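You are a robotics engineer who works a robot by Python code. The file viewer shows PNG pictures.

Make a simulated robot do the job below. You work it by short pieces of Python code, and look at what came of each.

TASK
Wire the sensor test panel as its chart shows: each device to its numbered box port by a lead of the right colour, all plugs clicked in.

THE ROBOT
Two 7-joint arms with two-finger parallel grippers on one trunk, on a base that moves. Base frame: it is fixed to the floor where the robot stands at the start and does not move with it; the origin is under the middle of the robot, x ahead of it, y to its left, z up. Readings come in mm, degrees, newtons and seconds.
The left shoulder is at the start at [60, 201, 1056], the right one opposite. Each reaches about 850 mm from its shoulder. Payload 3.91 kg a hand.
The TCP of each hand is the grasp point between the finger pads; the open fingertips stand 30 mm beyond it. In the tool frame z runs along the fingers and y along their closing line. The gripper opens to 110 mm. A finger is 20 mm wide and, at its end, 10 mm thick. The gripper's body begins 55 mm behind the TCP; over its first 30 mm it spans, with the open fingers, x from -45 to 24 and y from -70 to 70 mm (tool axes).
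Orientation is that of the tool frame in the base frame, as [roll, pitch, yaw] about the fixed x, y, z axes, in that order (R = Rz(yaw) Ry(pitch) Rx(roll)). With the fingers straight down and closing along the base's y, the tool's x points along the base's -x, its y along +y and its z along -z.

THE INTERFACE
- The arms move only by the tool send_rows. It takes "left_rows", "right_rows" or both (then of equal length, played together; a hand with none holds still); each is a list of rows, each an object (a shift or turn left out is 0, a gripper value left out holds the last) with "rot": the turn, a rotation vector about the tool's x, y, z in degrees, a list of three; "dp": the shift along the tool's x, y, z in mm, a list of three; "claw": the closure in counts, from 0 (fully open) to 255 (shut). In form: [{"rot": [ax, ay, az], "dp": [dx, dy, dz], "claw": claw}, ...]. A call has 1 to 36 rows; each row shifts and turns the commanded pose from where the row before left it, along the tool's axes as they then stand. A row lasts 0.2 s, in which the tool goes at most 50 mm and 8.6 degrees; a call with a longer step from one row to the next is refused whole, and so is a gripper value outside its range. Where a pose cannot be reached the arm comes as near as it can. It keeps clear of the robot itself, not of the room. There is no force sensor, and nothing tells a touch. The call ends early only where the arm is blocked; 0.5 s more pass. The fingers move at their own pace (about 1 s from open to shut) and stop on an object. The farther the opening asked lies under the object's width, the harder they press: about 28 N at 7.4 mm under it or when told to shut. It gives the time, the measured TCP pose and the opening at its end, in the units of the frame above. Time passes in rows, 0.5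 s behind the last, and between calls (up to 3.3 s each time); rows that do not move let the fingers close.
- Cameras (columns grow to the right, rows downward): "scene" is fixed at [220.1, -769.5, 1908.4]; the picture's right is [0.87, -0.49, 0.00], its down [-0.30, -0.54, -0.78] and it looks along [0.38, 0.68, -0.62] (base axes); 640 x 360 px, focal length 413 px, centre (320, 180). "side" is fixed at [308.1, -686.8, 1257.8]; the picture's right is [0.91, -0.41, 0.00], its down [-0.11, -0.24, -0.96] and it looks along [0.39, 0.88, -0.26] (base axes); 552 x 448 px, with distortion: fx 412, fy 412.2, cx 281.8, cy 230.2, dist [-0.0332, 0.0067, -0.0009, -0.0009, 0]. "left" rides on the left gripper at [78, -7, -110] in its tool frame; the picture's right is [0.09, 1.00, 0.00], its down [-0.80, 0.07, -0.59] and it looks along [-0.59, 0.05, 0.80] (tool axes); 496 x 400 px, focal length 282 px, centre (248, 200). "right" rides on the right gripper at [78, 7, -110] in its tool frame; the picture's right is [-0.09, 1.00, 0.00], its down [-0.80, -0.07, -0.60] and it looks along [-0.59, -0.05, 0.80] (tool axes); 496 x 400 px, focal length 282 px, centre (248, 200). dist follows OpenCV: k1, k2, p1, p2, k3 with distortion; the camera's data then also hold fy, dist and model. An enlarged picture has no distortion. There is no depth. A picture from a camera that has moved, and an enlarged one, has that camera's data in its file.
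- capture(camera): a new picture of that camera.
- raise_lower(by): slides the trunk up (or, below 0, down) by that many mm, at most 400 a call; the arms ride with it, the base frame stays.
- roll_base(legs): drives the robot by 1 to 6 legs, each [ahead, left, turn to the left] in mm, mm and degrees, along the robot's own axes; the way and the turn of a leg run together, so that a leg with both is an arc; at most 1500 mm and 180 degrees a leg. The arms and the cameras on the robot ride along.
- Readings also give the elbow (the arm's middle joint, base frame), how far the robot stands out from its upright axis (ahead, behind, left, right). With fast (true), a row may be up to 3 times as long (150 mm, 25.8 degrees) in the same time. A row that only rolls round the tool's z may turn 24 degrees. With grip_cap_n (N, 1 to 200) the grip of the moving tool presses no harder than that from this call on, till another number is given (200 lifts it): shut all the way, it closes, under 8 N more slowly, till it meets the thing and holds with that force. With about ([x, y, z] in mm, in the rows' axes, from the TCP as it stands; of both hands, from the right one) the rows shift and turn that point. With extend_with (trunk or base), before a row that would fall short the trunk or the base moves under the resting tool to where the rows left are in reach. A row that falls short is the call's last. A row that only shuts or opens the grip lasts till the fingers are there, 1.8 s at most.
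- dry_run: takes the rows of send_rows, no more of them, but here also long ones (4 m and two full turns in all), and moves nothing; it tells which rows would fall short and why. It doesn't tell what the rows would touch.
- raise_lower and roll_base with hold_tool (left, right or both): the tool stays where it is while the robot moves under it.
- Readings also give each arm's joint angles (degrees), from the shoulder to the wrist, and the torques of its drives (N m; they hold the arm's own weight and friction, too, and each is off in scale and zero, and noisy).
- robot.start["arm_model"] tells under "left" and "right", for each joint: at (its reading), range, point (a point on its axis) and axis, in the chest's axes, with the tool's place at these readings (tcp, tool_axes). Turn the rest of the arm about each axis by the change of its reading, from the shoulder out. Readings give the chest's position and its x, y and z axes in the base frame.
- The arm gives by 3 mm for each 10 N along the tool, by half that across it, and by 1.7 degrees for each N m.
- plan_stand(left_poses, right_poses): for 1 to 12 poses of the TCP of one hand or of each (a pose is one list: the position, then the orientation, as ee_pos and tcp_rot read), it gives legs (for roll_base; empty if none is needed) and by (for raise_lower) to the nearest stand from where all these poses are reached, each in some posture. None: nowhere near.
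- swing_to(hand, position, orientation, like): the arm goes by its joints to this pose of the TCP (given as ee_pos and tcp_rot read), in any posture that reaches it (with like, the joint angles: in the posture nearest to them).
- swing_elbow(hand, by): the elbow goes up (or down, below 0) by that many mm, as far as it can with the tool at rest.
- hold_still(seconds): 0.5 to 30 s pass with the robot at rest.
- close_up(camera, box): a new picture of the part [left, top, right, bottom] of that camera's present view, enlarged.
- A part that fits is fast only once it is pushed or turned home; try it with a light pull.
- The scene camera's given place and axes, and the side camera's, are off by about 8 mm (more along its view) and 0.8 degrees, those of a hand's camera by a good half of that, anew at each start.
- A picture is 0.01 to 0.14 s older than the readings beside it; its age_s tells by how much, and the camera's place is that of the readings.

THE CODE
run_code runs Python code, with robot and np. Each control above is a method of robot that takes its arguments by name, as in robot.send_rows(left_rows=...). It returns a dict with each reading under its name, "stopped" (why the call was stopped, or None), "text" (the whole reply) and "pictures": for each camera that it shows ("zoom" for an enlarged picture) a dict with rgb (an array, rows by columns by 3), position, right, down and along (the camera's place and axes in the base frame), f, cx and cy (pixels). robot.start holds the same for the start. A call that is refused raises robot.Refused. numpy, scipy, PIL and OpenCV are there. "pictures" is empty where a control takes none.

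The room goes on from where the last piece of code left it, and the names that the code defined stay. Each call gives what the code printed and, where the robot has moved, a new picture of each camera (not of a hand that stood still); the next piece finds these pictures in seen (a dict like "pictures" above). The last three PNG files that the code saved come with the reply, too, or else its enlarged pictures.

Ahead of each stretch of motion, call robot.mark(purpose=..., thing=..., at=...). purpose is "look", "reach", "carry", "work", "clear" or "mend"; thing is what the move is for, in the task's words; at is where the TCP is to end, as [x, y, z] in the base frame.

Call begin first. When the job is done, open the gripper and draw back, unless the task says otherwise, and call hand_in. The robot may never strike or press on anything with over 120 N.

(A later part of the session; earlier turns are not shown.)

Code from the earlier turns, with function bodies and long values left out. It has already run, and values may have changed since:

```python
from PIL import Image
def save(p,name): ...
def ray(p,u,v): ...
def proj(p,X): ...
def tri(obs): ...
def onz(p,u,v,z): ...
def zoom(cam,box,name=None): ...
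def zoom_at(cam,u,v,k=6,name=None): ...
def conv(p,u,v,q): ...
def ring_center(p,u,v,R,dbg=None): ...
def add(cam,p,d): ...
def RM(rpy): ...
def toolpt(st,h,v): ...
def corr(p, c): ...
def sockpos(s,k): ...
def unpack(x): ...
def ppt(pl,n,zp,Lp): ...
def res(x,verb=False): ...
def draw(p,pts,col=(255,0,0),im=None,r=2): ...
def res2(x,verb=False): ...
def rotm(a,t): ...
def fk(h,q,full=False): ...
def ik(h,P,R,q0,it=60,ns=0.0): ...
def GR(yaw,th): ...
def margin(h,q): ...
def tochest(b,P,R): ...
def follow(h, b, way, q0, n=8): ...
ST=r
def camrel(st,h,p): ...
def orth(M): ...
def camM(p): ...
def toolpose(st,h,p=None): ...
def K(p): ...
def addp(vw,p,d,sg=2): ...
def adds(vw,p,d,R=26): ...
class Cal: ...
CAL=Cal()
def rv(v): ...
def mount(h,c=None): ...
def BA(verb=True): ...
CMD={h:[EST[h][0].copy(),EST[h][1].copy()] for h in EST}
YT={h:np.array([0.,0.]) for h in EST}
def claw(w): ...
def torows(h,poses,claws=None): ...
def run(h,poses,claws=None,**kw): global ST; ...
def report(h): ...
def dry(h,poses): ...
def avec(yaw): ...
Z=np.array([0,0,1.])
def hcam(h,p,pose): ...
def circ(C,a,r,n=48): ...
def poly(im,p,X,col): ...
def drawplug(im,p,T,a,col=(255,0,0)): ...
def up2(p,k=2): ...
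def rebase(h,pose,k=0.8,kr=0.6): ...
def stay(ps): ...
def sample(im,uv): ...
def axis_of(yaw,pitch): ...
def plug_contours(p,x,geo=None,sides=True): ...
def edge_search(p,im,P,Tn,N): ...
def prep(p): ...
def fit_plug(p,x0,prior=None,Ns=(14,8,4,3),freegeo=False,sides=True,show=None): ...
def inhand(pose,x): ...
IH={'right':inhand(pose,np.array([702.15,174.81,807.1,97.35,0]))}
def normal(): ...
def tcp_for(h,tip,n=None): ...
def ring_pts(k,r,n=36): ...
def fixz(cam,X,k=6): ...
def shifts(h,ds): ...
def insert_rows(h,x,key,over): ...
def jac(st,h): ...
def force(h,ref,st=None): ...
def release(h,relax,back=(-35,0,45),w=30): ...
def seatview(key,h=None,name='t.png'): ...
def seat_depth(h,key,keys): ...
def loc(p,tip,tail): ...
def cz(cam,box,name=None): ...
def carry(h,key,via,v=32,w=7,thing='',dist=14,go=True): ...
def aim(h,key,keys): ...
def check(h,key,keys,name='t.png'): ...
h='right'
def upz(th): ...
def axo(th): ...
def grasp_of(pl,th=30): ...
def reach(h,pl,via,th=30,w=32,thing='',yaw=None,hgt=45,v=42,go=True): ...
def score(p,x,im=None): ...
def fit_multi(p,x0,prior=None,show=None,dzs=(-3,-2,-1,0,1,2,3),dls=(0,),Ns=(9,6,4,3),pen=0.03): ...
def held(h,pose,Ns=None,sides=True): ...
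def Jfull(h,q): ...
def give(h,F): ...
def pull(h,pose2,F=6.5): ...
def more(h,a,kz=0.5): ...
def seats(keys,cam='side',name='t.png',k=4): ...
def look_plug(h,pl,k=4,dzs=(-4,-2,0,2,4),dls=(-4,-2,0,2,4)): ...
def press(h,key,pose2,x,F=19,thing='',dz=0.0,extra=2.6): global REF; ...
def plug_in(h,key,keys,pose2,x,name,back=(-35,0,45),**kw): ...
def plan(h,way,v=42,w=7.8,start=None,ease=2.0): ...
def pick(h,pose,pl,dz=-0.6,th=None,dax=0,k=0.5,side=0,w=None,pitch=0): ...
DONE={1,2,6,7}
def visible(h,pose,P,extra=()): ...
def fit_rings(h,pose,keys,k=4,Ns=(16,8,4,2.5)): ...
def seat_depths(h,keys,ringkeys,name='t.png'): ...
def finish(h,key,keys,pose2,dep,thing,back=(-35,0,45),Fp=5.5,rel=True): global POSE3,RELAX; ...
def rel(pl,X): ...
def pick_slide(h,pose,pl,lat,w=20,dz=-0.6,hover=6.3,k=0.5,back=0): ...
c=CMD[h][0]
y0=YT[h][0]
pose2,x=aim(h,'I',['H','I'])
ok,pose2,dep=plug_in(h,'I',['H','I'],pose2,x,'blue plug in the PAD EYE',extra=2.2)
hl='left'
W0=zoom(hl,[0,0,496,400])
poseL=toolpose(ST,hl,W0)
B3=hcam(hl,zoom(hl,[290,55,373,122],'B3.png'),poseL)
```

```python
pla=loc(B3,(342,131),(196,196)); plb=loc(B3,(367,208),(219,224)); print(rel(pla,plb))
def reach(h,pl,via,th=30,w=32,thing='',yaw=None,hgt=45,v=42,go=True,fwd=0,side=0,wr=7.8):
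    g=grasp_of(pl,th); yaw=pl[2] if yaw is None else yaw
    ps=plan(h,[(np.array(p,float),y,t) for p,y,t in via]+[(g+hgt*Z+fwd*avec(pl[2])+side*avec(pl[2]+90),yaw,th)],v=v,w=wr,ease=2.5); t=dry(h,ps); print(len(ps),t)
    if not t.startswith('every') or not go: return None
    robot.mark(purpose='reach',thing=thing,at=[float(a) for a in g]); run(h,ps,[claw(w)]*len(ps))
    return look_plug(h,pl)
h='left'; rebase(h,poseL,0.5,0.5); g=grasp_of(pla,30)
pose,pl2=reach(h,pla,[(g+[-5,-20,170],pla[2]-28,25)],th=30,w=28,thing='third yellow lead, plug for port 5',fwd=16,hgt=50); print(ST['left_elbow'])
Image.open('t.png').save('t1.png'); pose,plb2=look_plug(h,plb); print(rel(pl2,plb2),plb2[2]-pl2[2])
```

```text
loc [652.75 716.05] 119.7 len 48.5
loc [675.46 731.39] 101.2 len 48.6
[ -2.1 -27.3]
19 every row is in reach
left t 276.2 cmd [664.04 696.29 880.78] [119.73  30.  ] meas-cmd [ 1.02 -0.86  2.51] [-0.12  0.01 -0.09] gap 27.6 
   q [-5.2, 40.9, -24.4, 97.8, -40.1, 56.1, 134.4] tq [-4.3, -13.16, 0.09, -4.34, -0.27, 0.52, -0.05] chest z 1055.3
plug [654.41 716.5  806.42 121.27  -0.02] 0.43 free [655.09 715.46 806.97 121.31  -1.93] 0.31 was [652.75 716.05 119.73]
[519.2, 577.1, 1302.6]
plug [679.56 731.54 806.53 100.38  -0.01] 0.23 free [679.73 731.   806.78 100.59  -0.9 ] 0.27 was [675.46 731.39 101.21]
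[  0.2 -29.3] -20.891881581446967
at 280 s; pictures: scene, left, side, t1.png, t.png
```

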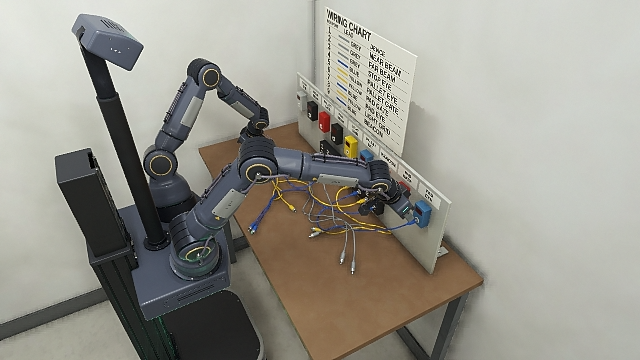

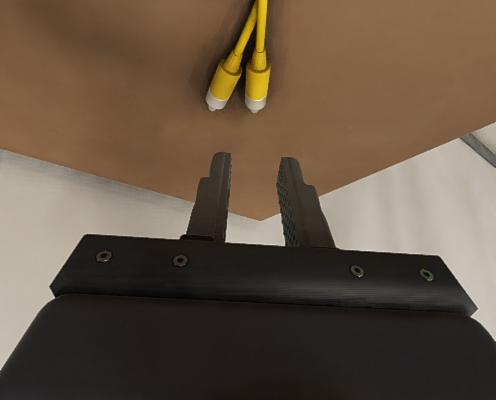

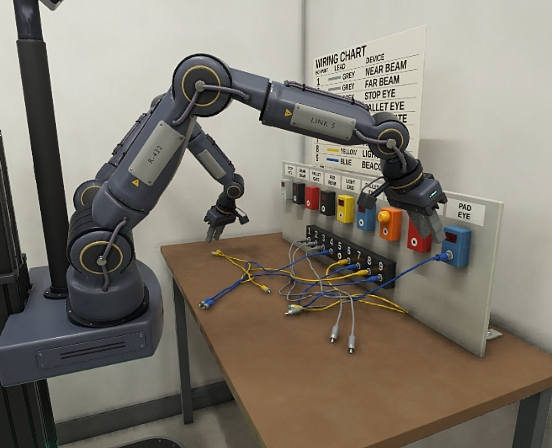

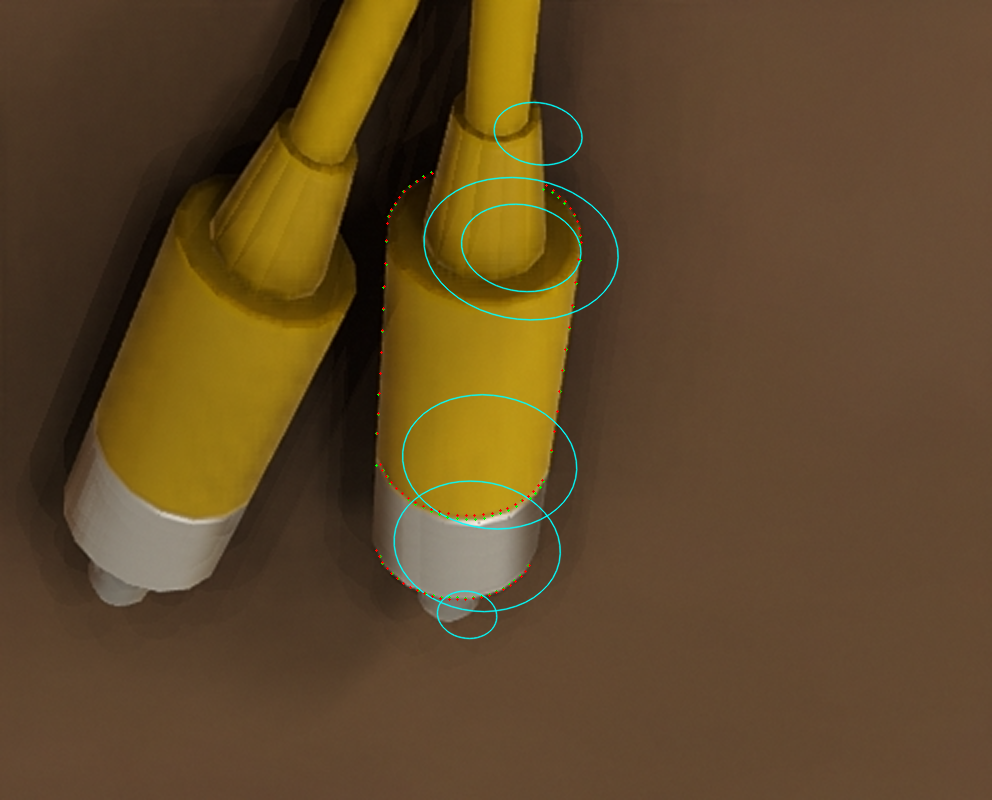

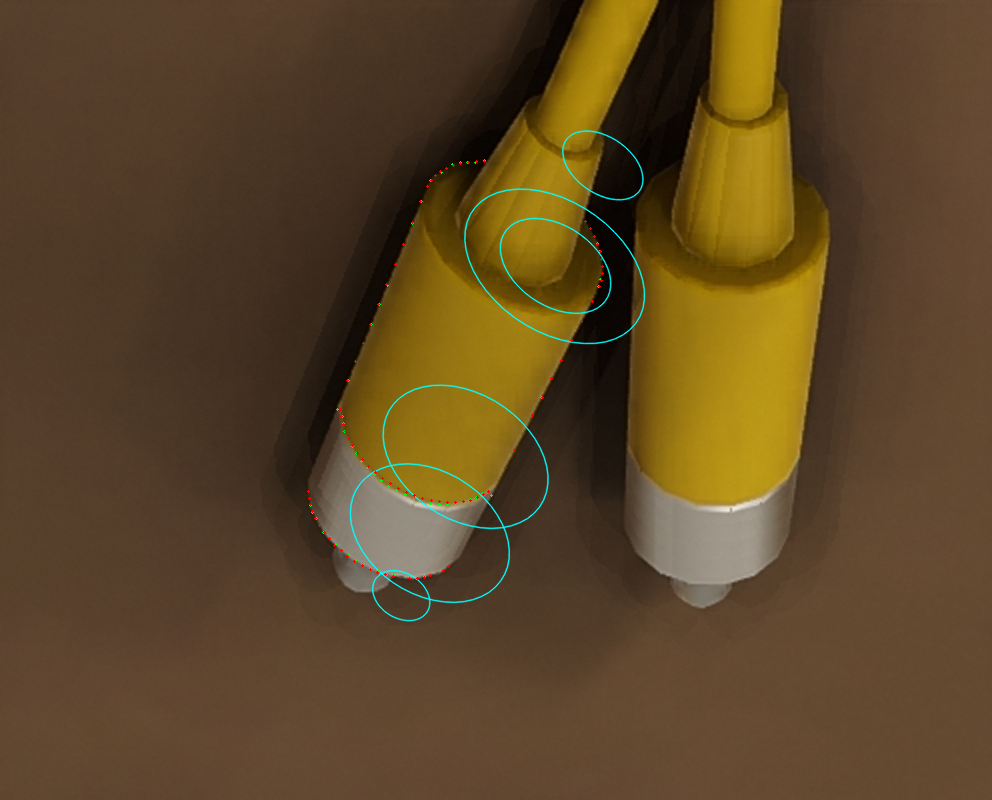

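```python
B1=cz('side',[185,250,295,335],'B1.png'); B2=cz('scene',[225,185,332,245],'B2.png')
```

```text
at 283 s; pictures: B1.png, B2.png
```

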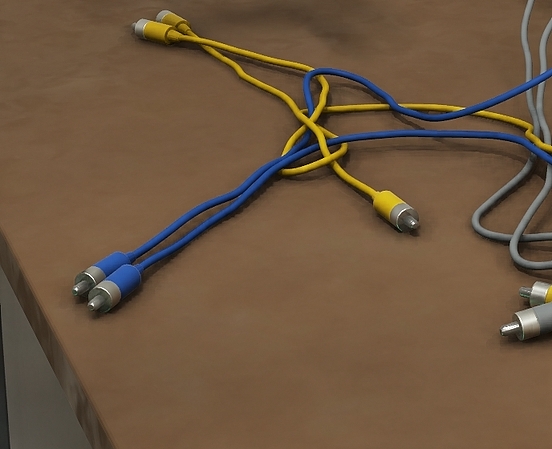

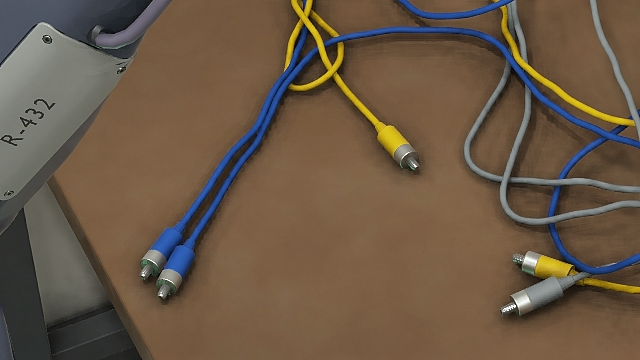

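```python
print(onz(B1,76,290,807),onz(B1,92,306,807))
def pick_wedge(h,pose,pl,side0,fwd=31,dz=-0.8,k=0.5,w=None,side1=0,pitch=0):
    rebase(h,pose,k,0.5); th=YT[h][1]; yaw=pl[2]+360*round((YT[h][0]-pl[2])/360)
    g=grasp_of(pl,th)+dz*Z; a=avec(pl[2]); l=avec(pl[2]+90)
    IH[h]=inhand((g,GR(yaw,th)),np.array([pl[0],pl[1],CAL.ZP,pl[2],pitch]))
    s0=g+fwd*a+side0*l
    ps=plan(h,[(s0+[0,0,22],yaw,th),(s0+3*Z,yaw,th)],v=16,w=5); R=ps[-1][1]; yt=ps[-1][2]
    ps+=[(g+fwd*f*a+(side1+(side0-side1)*s)*l+Z*z,R,yt,0) for f,s,z in ((0.93,0.85,1.5),(0.75,0.5,1.2),(0.52,0.2,1),(0.3,0,1),(0.12,0,0.6),(0.02,0,0),(0,0,0),(0,0,0))]
    run(h,ps,[None if w is None else claw(w)]*(len(ps)-1)+[255])
    W0=zoom(h,[0,0,496,400]); pose=toolpose(ST,h,W0); x,rms,im=held(h,pose); ih=inhand(pose,x)
    print('held',x,round(rms,2),ih,'planned',IH[h]); Image.fromarray(im[::2,::2]).save('held.png')
    ok=11.5<ST[h+'_finger_gap']<14.5 and np.linalg.norm(ih[0]-IH[h][0])<4 and rms<0.9 and np.degrees(np.arccos(ih[1]@IH[h][1]))<5
    if ok: IH[h]=ih
    return ok
pl2[:2]=[654.8,716.0]
ok=pick_wedge(h,pose,pl2,5.0,pitch=-1.5); print(ok)
if ok:
    c=CMD[h][0]; y0=YT[h][0]
    ps=carry(h,5,[(c+[0,0,42],y0-4,30),([720,620,975],70,30),([775,450,990],25,30),([825,325,945],4,30)],v=34,w=7.5,thing='third yellow lead, plug to port 5')
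    pose2,x=aim(h,5,[3,4,5,6,7])
```

```text
[512.45 284.48 807.  ] [515.39 262.25 807.  ]
left t 289.4 cmd [674.92 682.87 829.98] [121.27  30.  ] meas-cmd [-0.24 -0.2   1.77] [-0.02 -0.12  0.11] gap 12.8 
   q [-4.3, 49.6, -24.5, 94.8, -38.3, 52.0, 138.7] tq [-4.69, -14.35, -0.3, -3.36, -0.25, 0.45, 0.0] chest z 1055.2
held [652.25 716.08 810.95 124.04   5.91] 0.3 (array([-24.24,   1.84,  37.28]), array([-0.91,  0.05,  0.41])) planned (array([-22.13,   0.  ,  39.2 ]), array([-0.85, -0.  ,  0.52]))
False
at 289 s; pictures: scene, left, side, held.png
```

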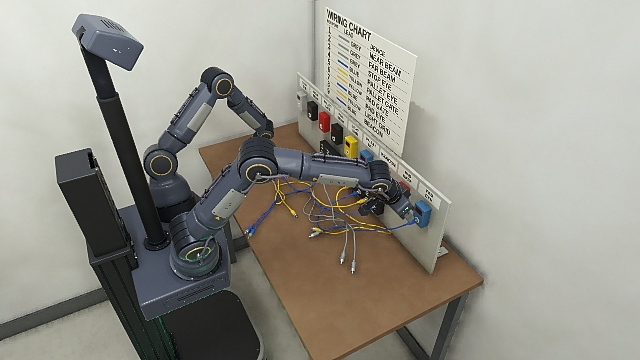

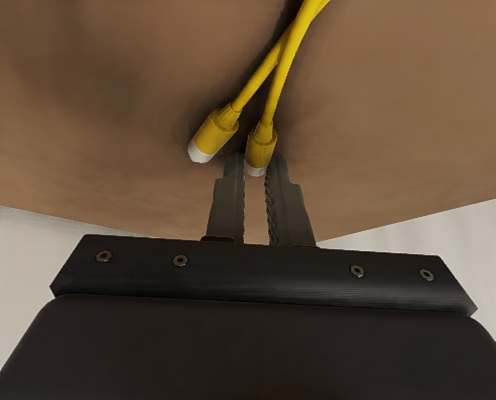

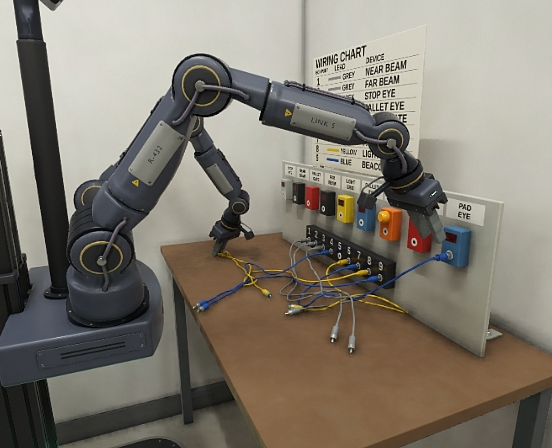

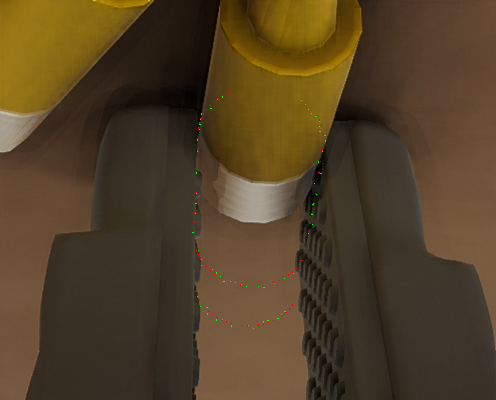

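```python
W0=zoom(h,[0,0,496,400]); pose=toolpose(ST,h,W0); W=hcam(h,zoom(h,[175,85,299,185]),pose)
c=CMD[h][0]; a=avec(pl2[2]); T=np.array([pl2[0],pl2[1],CAL.ZP])-16*a; im=up2(W)['rgb']
xa,rms=fit_multi(W,[*T,pl2[2],0],prior=lambda y:[(y[2]-CAL.ZP)/0.3,y[4]/1],show=im,dzs=(-4,-2,0,2,4),dls=(-1,1),Ns=(12,6,3)); print(xa,rms,inhand(pose,xa))
Image.fromarray(im).save('t.png')
```

```text
[665.03 698.79 806.31 120.28  -1.05] 0.27670467570703355 (array([-3.36, -0.04, 30.62]), array([-0.86, -0.02,  0.51]))
at 289 s; pictures: t.png
```

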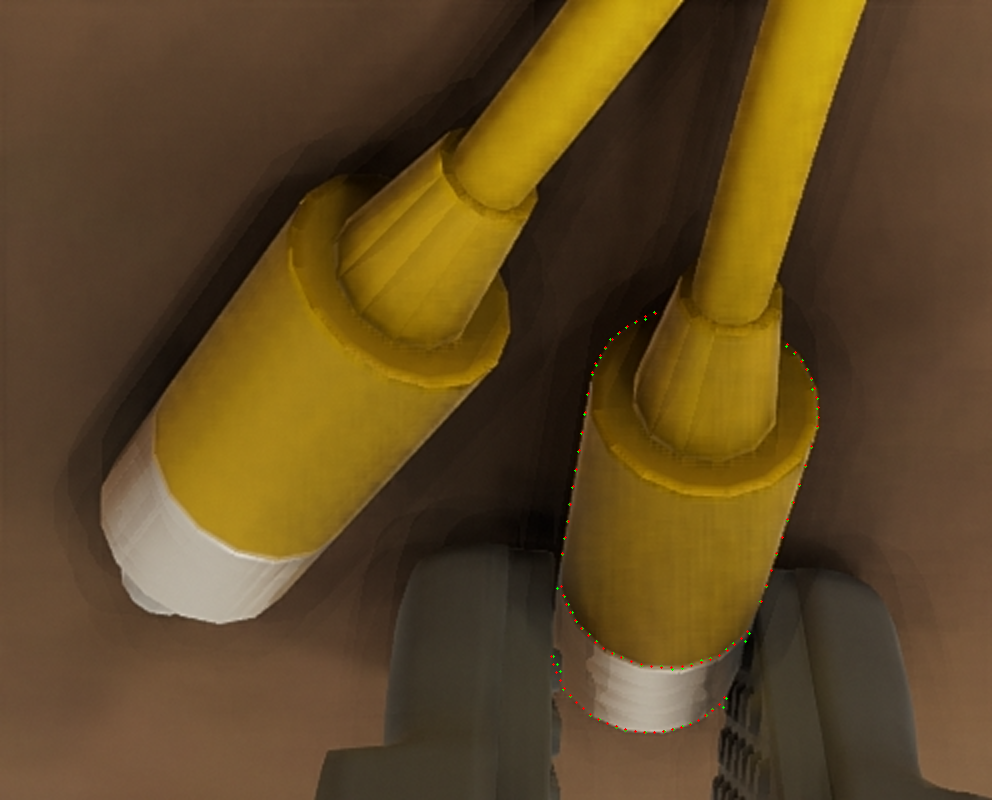

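```python
a=avec(xa[3]); l=avec(xa[3]+90); d=26*a+10*l
want=np.array([-22.1,0,39.2]); back=pose[1]@(inhand(pose,xa)[0]-want); back[2]=0; print(back)
robot.mark(purpose='mend',thing='third yellow lead, better grip on the plug',at=[float(v) for v in CMD[h][0]+d+back])
ps=shifts(h,[d*0.2+Z*0.5,d*0.55+Z*0.8,d*0.88+Z*0.5,d,d,d+back*0.25,d+back*0.65,d+back*0.93,d+back-0.6*Z,d+back-0.6*Z])
run(h,ps,[None]*4+[claw(22)]+[None]*4+[255])
IH[h]=(want,np.array([-0.86,0,0.51]))
W0=zoom(h,[0,0,496,400]); pose=toolpose(ST,h,W0); x,rms,im=held(h,pose); ih=inhand(pose,x); print(x,rms,ih); Image.fromarray(im[::2,::2]).save('held.png')
ok=11.5<ST[h+'_finger_gap']<14.5 and np.linalg.norm(ih[0]-IH[h][0])<3.5 and rms<0.9 and np.degrees(np.arccos(ih[1]@IH[h][1]))<4
if ok:
    IH[h]=ih; c=CMD[h][0]; y0=YT[h][0]
    ps=carry(h,5,[(c+[0,0,42],y0-4,30),([720,620,975],70,30),([775,450,990],25,30),([825,325,945],4,30)],v=34,w=7.5,thing='third yellow lead, plug to port 5')
    pose2,x=aim(h,5,[3,4,5,6,7])
```

```text
[ 10.73 -17.49   0.  ]
left t 292.7 cmd [663.91 682.79 829.38] [121.27  30.  ] meas-cmd [-0.18  1.86  1.28] [ 0.31  0.1  -0.36] gap 12.9 
   q [-4.3, 48.7, -24.7, 97.3, -39.9, 50.8, 139.8] tq [-5.15, -12.79, 1.2, -3.77, 0.14, -0.68, 0.03] chest z 1055.1
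[645.72 713.99 804.48 121.4   -1.64] 0.6023978127535955 (array([-16.58,   0.52,  39.34]), array([-0.85,  0.01,  0.53]))
at 293 s; pictures: scene, left, side, held.png
```

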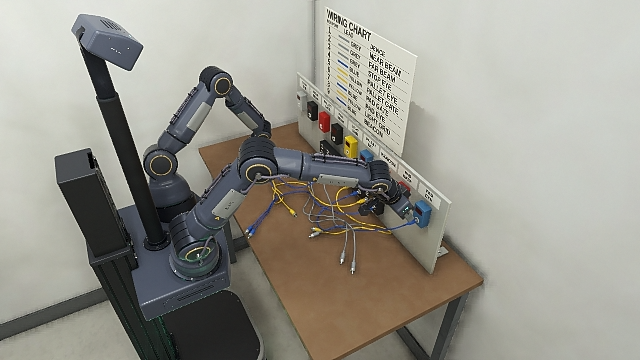

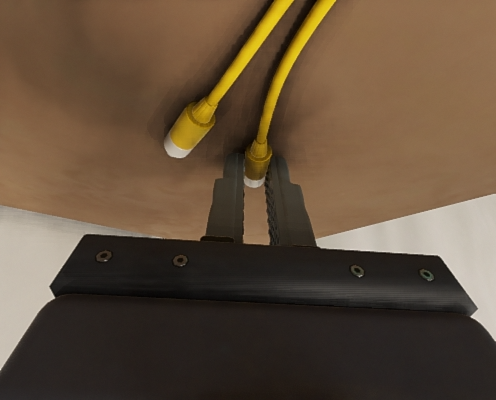

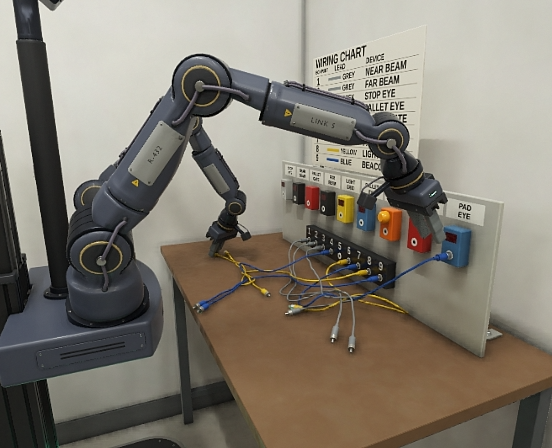

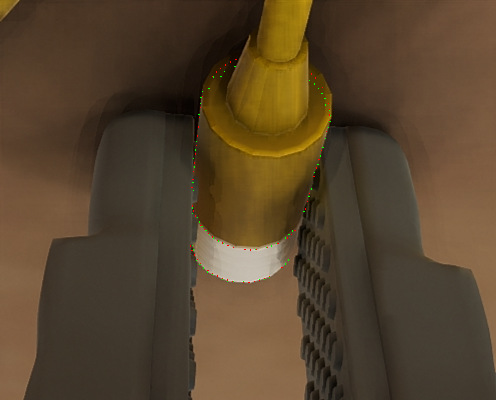

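```python
W=hcam(h,zoom(h,[208,122,308,202]),pose); im=up2(W)['rgb']
xa,rms=fit_multi(W,[*(x[:2]-4*a[:2]),806.8,121,0],prior=lambda y:[(y[2]-806.7)/0.5,y[4]/1],show=im,dzs=(-4,-2,0,2),dls=(-0.5,0.5),Ns=(10,6,3)); print(xa,rms,inhand(pose,xa))
t=inhand(pose,xa)[0]; print('front face ahead of finger corner',-t[0]*np.cos(np.radians(30))+t[2]*0.5-8.8-23.7)
Image.fromarray(im).save('t.png')
```

```text
[647.17 712.26 805.91 120.96  -0.03] 0.3146619851164649 (array([-15.37,   0.17,  36.98]), array([-0.86, -0.  ,  0.5 ]))
front face ahead of finger corner -0.6977526120906816
at 293 s; pictures: t.png
```

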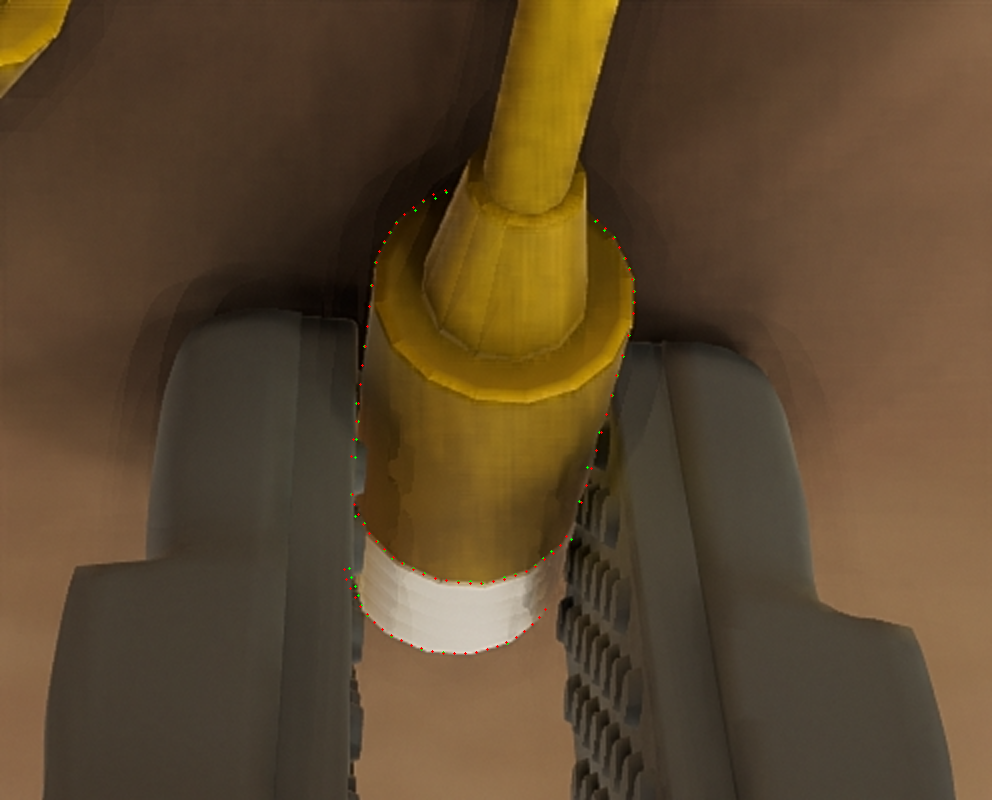

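```python
back=pose[1]@(inhand(pose,xa)[0]-want); back[2]=-0.3; back=back*1.05; print(back)
robot.mark(purpose='mend',thing='third yellow lead, better grip on the plug',at=[float(v) for v in CMD[h][0]+back])
z0=np.zeros(3); ps=shifts(h,[z0,z0,back*0.4,back*0.85,back,back,back]); run(h,ps,[claw(20)]+[None]*5+[255])
IH[h]=(want,np.array([-0.86,0,0.51]))
def held_table(h,pose):
    t,a=IH[h]; T=pose[0]+pose[1]@t; A=pose[1]@a; T[2]=806.7
    full=hcam(h,zoom(h,[0,0,496,400]),pose); W=zoom_at(h,*proj(full,T-27*A),5); p=hcam(h,W,pose); im=up2(p)['rgb']
    x,rms=fit_multi(p,[*T,np.degrees(np.arctan2(A[1],A[0])),0],prior=lambda y:[(y[2]-806.7)/0.7,y[4]/1.5],show=im,dzs=(-6,-4,-2,0,2,4),dls=(0,),Ns=(10,6,3))
    return x,rms,im
W0=zoom(h,[0,0,496,400]); pose=toolpose(ST,h,W0); x,rms,im=held_table(h,pose); ih=inhand(pose,x); print(x,rms,ih); Image.fromarray(im[::2,::2]).save('held.png')
ok=11.5<ST[h+'_finger_gap']<14.5 and np.linalg.norm(ih[0]-IH[h][0])<3.2 and rms<0.9 and np.degrees(np.arccos(ih[1]@IH[h][1]))<4
if ok:
    IH[h]=ih; c=CMD[h][0]; y0=YT[h][0]
    ps=carry(h,5,[(c+[0,0,42],y0-4,30),([720,620,975],70,30),([775,450,990],25,30),([825,325,945],4,30)],v=34,w=7.5,thing='third yellow lead, plug to port 5')
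    pose2,x=aim(h,5,[3,4,5,6,7])
```

```text
[ 3.59 -6.33 -0.32]
left t 294.9 cmd [667.5  676.46 829.07] [121.27  30.  ] meas-cmd [-2.05  1.14  2.74] [0.51 0.11 0.04] gap 12.8 
   q [-5.1, 49.2, -24.5, 96.9, -39.4, 51.5, 140.6] tq [-5.4, -12.81, 0.82, -3.29, 0.05, -0.59, 0.09] chest z 1055.1
[646.07 709.91 806.8  120.69   0.39] 0.2781647804662633 (array([-19.95,   0.02,  39.92]), array([-0.87, -0.01,  0.5 ]))
24 every row is in reach
left t 300.5 cmd [892.41 309.36 900.11] [-0.02 30.1 ] meas-cmd [-1.98 -2.18  0.76] [-0.06  0.32  0.2 ] gap 12.6 
   q [-18.8, 61.3, 5.6, 71.1, -57.9, 38.5, 59.3] tq [-6.18, -18.17, 2.56, -5.48, -0.27, -0.3, 0.03] chest z 1056.7
rings: d [-0.02  0.    0.07 -1.16 -0.77  0.2 ] med res px 0.05 n {3: 23, 4: 9, 5: 6, 6: 23, 7: 23}
tip depth -16.34 lat [-0.02 -2.26 -0.25] yaw,pitch [ 0.06 -0.41] rms 0.43 
  inhand [-20.3    0.28  40.65] was [-19.95   0.02  39.92] pose-cmd [-2.9  -2.63  0.1 ]
at 301 s; pictures: scene, left, side, held.png, t.png
```

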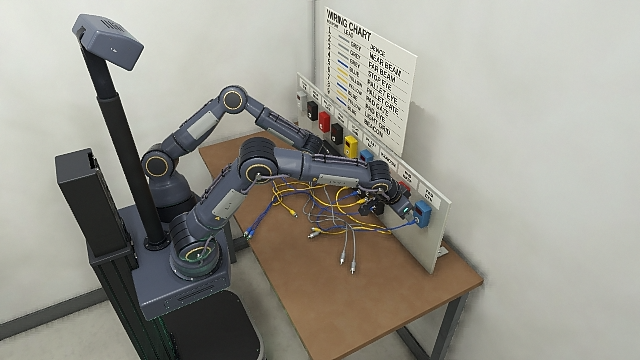

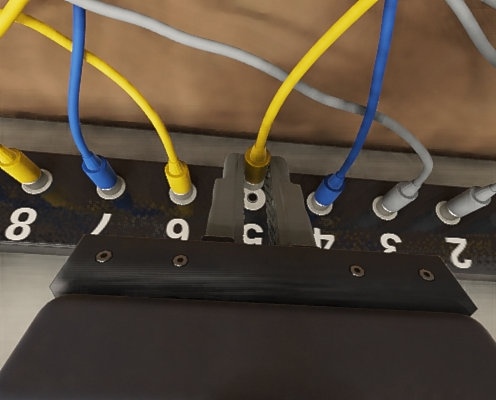

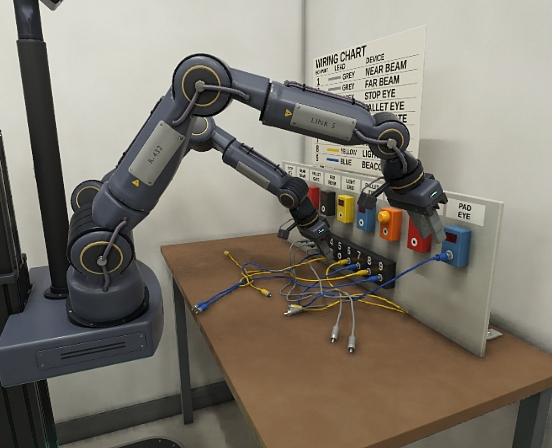

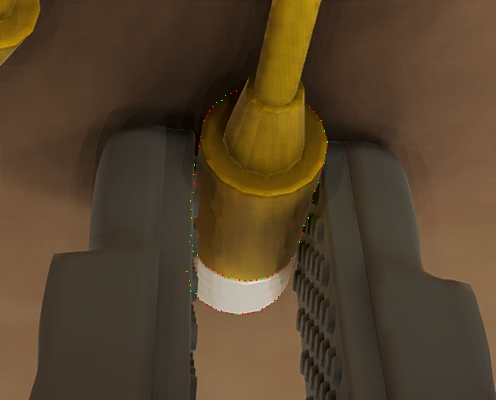

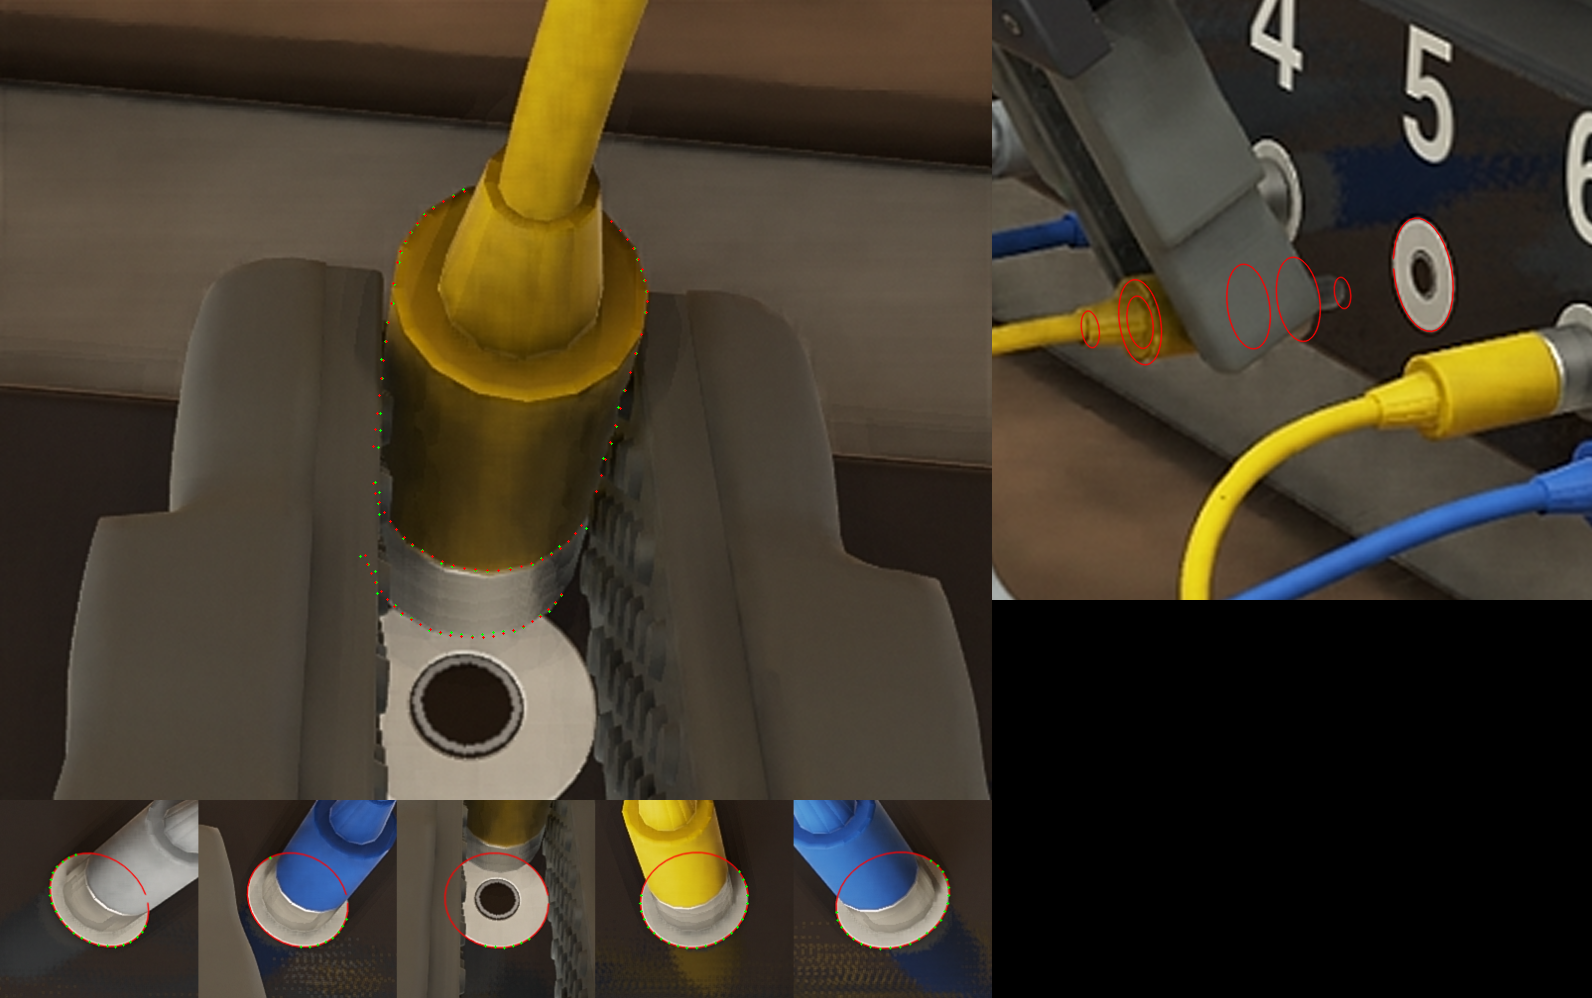

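```python
x[:3]+=np.array([-0.4,0.2,0.2])
ok,pose2,dep=plug_in(h,5,[3,4,5,6,7],pose2,x,'yellow plug in port 5',extra=2.2)
if ok: DONE.add(5)
B1=cz('side',[178,255,288,335],'B1.png'); B2=cz('scene',[225,185,332,245],'B2.png')
```

```text
give [ 4.67 -1.2   3.48]
left t 302.6 cmd [921.84 307.24 903.91] [-0.02 30.1 ] meas-cmd [-3.79  2.5  -3.93] [ 0.18  0.93 -0.18] gap 12.6 
   q [-16.5, 65.2, 8.2, 62.2, -55.0, 42.1, 51.7] tq [-4.71, -23.38, 0.96, -12.52, -1.99, -2.17, 0.02] chest z 1055.6
rings: d [-0.04  0.    0.09 -1.31 -1.08  0.24] med res px 0.22 n {3: 23, 4: 23, 5: 5, 6: 22, 7: 24}
depth if centred 8.73 | raw 9.36 lat [ 0.    0.18 -0.34] yaw,pitch [-0.14 -1.72] rms 0.34 
  inhand [-19.55   0.24  39.81] was [-20.05   0.49  40.28] pose-cmd [-5.24  1.87 -3.89] force (array([14.07,  0.7 ,  3.91]), 16.7)
left t 303.5 cmd [914.25 309.44 898.42] [-0.02 30.1 ] meas-cmd [3.4  0.35 0.65] [-0.27 -0.33 -0.47] gap 12.6 
   q [-16.7, 64.3, 7.2, 64.5, -56.2, 39.5, 53.6] tq [-2.85, -19.31, -0.44, -5.61, -0.74, 0.63, 0.15] chest z 1055.8
rings: d [-0.01  0.    0.11 -1.53 -0.95  0.51] med res px 0.23 n {3: 23, 4: 23, 5: 5, 6: 21, 7: 23}
depth if centred 8.79 | raw 9.49 lat [ 0.    0.18 -0.36] yaw,pitch [-0.46 -0.24] rms 0.35 
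  inhand [-19.64   0.22  39.8 ] was [-20.05   0.49  40.28] pose-cmd [1.85 0.05 0.85] force (array([ 0.9 ,  5.36, -0.53]), -1.0)
left t 306.3 cmd [880.88 309.18 944.32] [-0.02 30.1 ] meas-cmd [ 0.55  4.33 -0.06] [0.3  0.03 0.16] gap 30.8 
   q [-18.6, 55.6, 8.2, 73.7, -57.1, 42.2, 57.4] tq [-5.83, -16.71, 3.09, -5.96, -0.2, -0.21, -0.03] chest z 1055.9
rings: d [-0.02 -0.    0.02 -1.28 -0.83  0.7 ] med res px 0.03 n {3: 23, 4: 13, 5: 26, 6: 23, 7: 24}
socket 5 depth 8.35 yaw,pitch [-0.57 -2.25] rms 0.28
at 306 s; pictures: scene, left, side, t3.png, B1.png, B2.png
```

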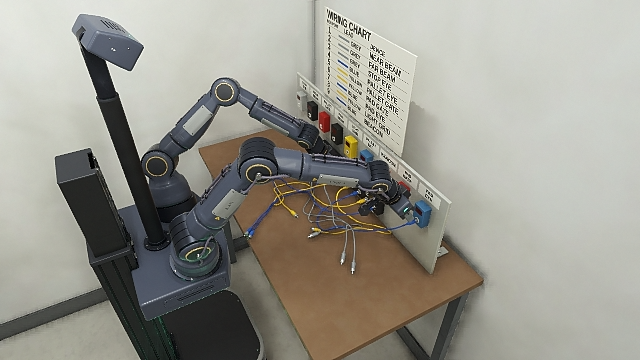

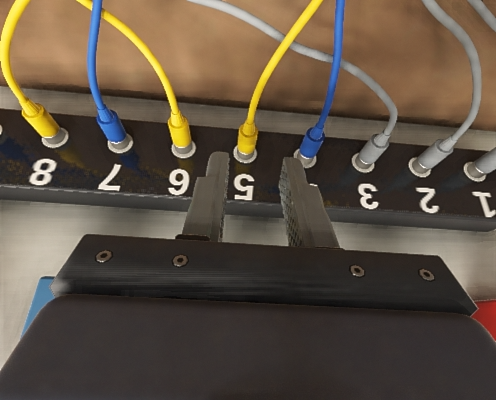

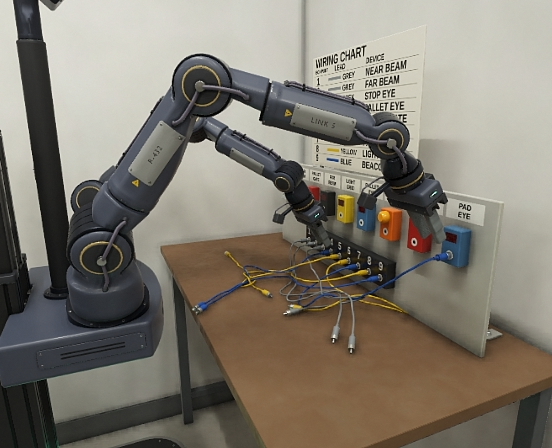

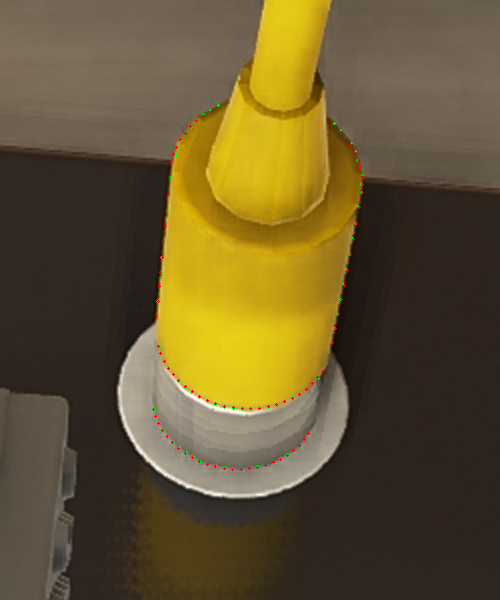

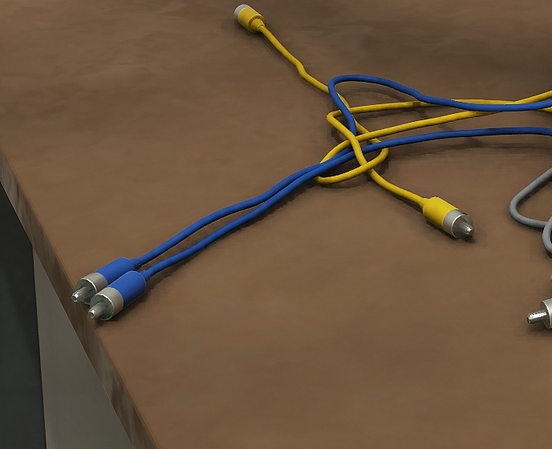

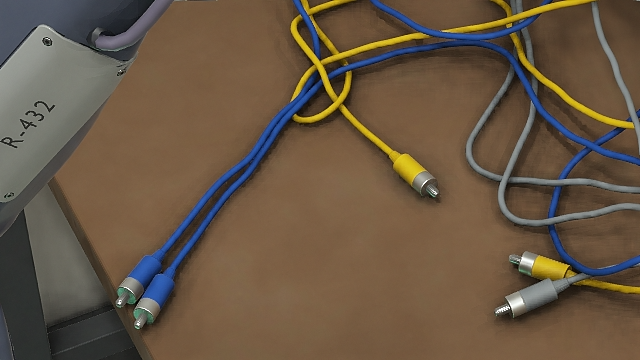

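```python
p4=(loc(B1,(76,297),(141,261))+loc(B2,(119,304),(163,252)))/2; p9=(loc(B1,(93,315),(149,272))+loc(B2,(138,325),(174,268)))/2
y5=loc(B1,(236,9),(265,30))
def run2(pl_,pr_,cl=None,cr=None,delay_r=0,delay_l=0):
    global ST
    hold=lambda h:(CMD[h][0].copy(),CMD[h][1].copy(),YT[h].copy(),0)
    L=[hold('left')]*delay_l+list(pl_); Rr=[hold('right')]*delay_r+list(pr_); n=max(len(L),len(Rr)); L+=[L[-1]]*(n-len(L)); Rr+=[Rr[-1]]*(n-len(Rr))
    assert n<=36,n
    kw=dict(left_rows=torows('left',L,[cl]*n),right_rows=torows('right',Rr,[cr]*n)); t=robot.dry_run(**kw)['text']; print(n,t)
    if not t.startswith('every'): return False
    ST=robot.send_rows(**kw)
    for hh,ps in (('left',L),('right',Rr)): CMD[hh]=[ps[-1][0].copy(),ps[-1][1].copy()]; YT[hh]=ps[-1][2].copy(); report(hh)
    if ST['stopped']: print('STOPPED',ST['text'])
    return True
for hh in ('left','right'): rebase(hh,toolpose(ST,hh),0.3,0.5)
g=grasp_of(p9,30)-14*avec(p9[2]); gl=grasp_of(y5,30)
pr_=plan('right',[([790,-40,1090],-30,32),([640,200,1040],-100,30),(g+[12,-5,115],p9[2]+12,30),(g+48*Z,p9[2],30)],ease=2.5,v=44,w=8.2)
pl_=plan('left',[([810,430,1020],25,30),(gl+[15,10,170],85,30)],ease=2.5)
robot.mark(purpose='reach',thing='blue lead of port 9, free plug',at=[float(a) for a in g])
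if run2(pl_,pr_,claw(30),claw(17)):
    h='right'; pose,p9b=look_plug(h,p9,k=3); Image.open('t.png').save('t1.png'); pose,p4b=look_plug(h,p4,k=3); print(rel(p9b,p4b),p4b[2]-p9b[2])
```

```text
loc [491.47 268.35] -144.2 len 49.7
loc [490.75 267.75] -144.5 len 49.0
loc [495.86 245.79] -134.8 len 53.3
loc [494.97 246.41] -137.2 len 50.2
loc [702.72 698.34] 94.5 len 56.9
20 every row is in reach
left t 311.5 cmd [ 720.73  669.69 1000.78] [85. 30.] meas-cmd [2.68 2.81 0.72] [ 0.1  -0.21  0.01] gap 30.8 
   q [-10.5, 27.2, -16.7, 95.7, -49.8, 61.3, 106.8] tq [-4.68, -10.47, 1.42, -5.36, -0.39, 0.29, 0.04] chest z 1055.9
right t 311.5 cmd [533.39 282.73 878.78] [-136.04   30.  ] meas-cmd [-1.25  0.67 -0.64] [-0.   -0.13  0.23] gap 16.8 
   q [-80.7, 77.4, -61.6, 105.5, 37.3, 75.7, 138.8] tq [-2.65, -13.61, -4.16, -2.07, -0.42, 0.43, 0.03] chest z 1055.9
plug [ 493.9   246.08  807.08 -136.65   -2.08] 0.69 free [ 492.28  244.57  805.86 -136.59   -0.67] 0.32 was [ 495.41  246.1  -136.04]
plug [ 488.28  266.47  805.77 -143.88   -0.01] 0.27 free [ 488.8   266.86  805.96 -143.9    -0.95] 0.31 was [ 491.11  268.05 -144.35]
[  9.9 -18.7] -7.234338465858826
at 312 s; pictures: scene, right, left, side, t1.png, t.png
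```

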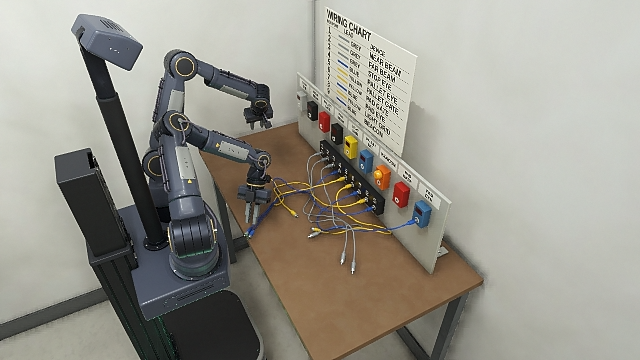

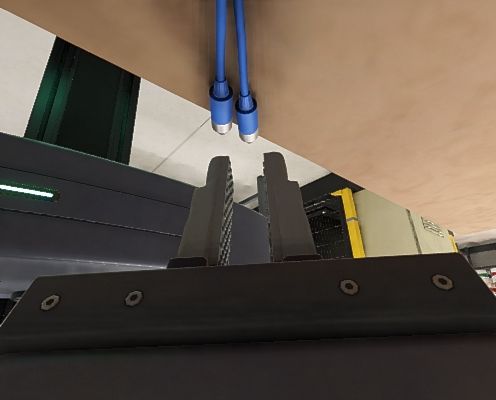

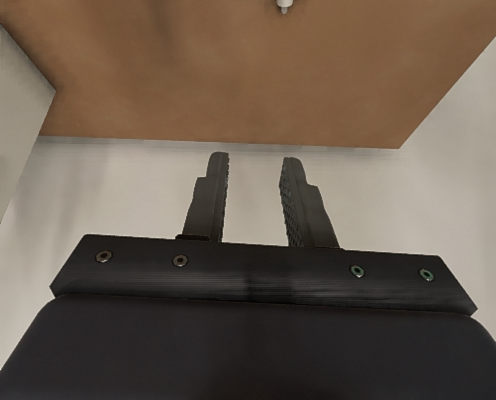

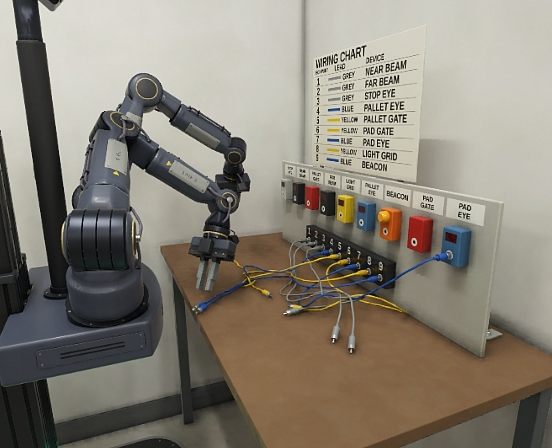

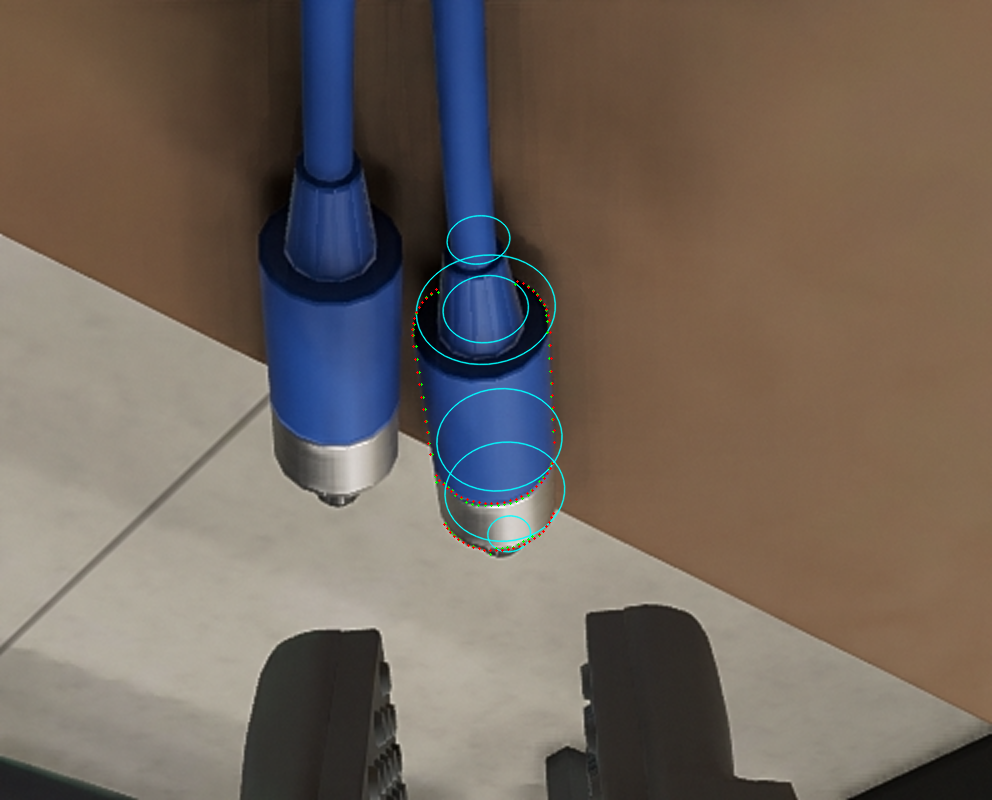

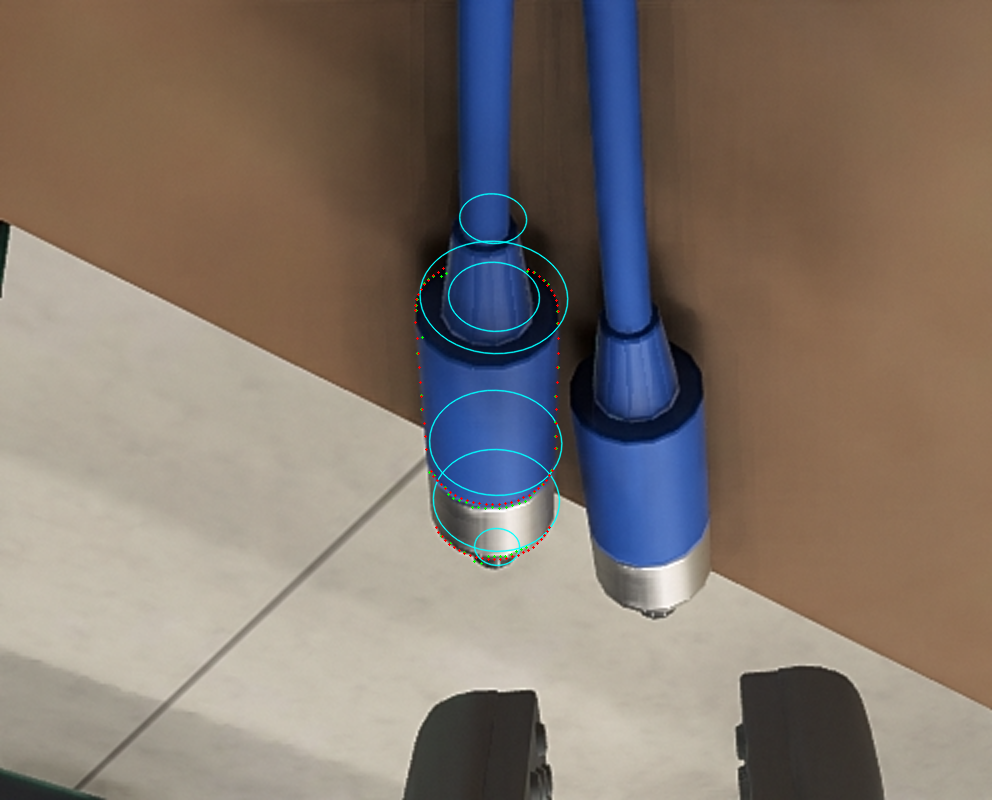

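```python
pose,p4b=look_plug(h,p4b,k=3,dzs=(-2,0,2),dls=(-3,0,3))
rebase(h,pose,0.6,0.5); yaw=p4b[2]; a=avec(yaw); l=avec(yaw+90); w=36
g=grasp_of(p4b,30)-31*a+(3.0-w/2)*l-0.2*Z
robot.mark(purpose='work',thing='part the two blue plugs and draw them back from the edge',at=[float(v) for v in g+66*l])
ps=plan(h,[(g+28*Z,yaw,30),(g+9*Z,yaw,30)],v=14,w=4); R=ps[-1][1]; yt=ps[-1][2]
ps+=[(g+l*s+Z*z,R,yt,0) for s,z in ((0,6),(0.5,3.5),(1.8,1.5),(4.5,0.5),(10,0.3))]
ps+=[(g+l*s+Z*0.5+a*f,GR(yaw+dy,30),np.array([yaw+dy,30]),0) for s,f,dy in ((19,0,1),(30,-1,3),(41,-2.5,5),(52,-4,7),(61,-5.5,9),(66,-6,10))]
run(h,ps,[claw(w)]*len(ps))
```

```text
plug [ 488.28  266.5   805.81 -143.91   -0.01] 0.32 free [ 489.28  267.26  806.27 -143.93   -1.67] 0.53 was [ 488.28  266.47 -143.88]
right t 315.6 cmd [579.54 269.92 831.08] [-133.91   30.  ] meas-cmd [2.15 1.18 3.27] [ 0.03  0.14 -0.08] gap 35.4 
   q [-70.9, 83.8, -59.8, 97.4, 38.1, 72.5, 135.2] tq [-2.84, -13.37, -3.71, -1.63, -0.21, -0.63, -0.06] chest z 1056.3
at 316 s; pictures: scene, right, side, t.png
```

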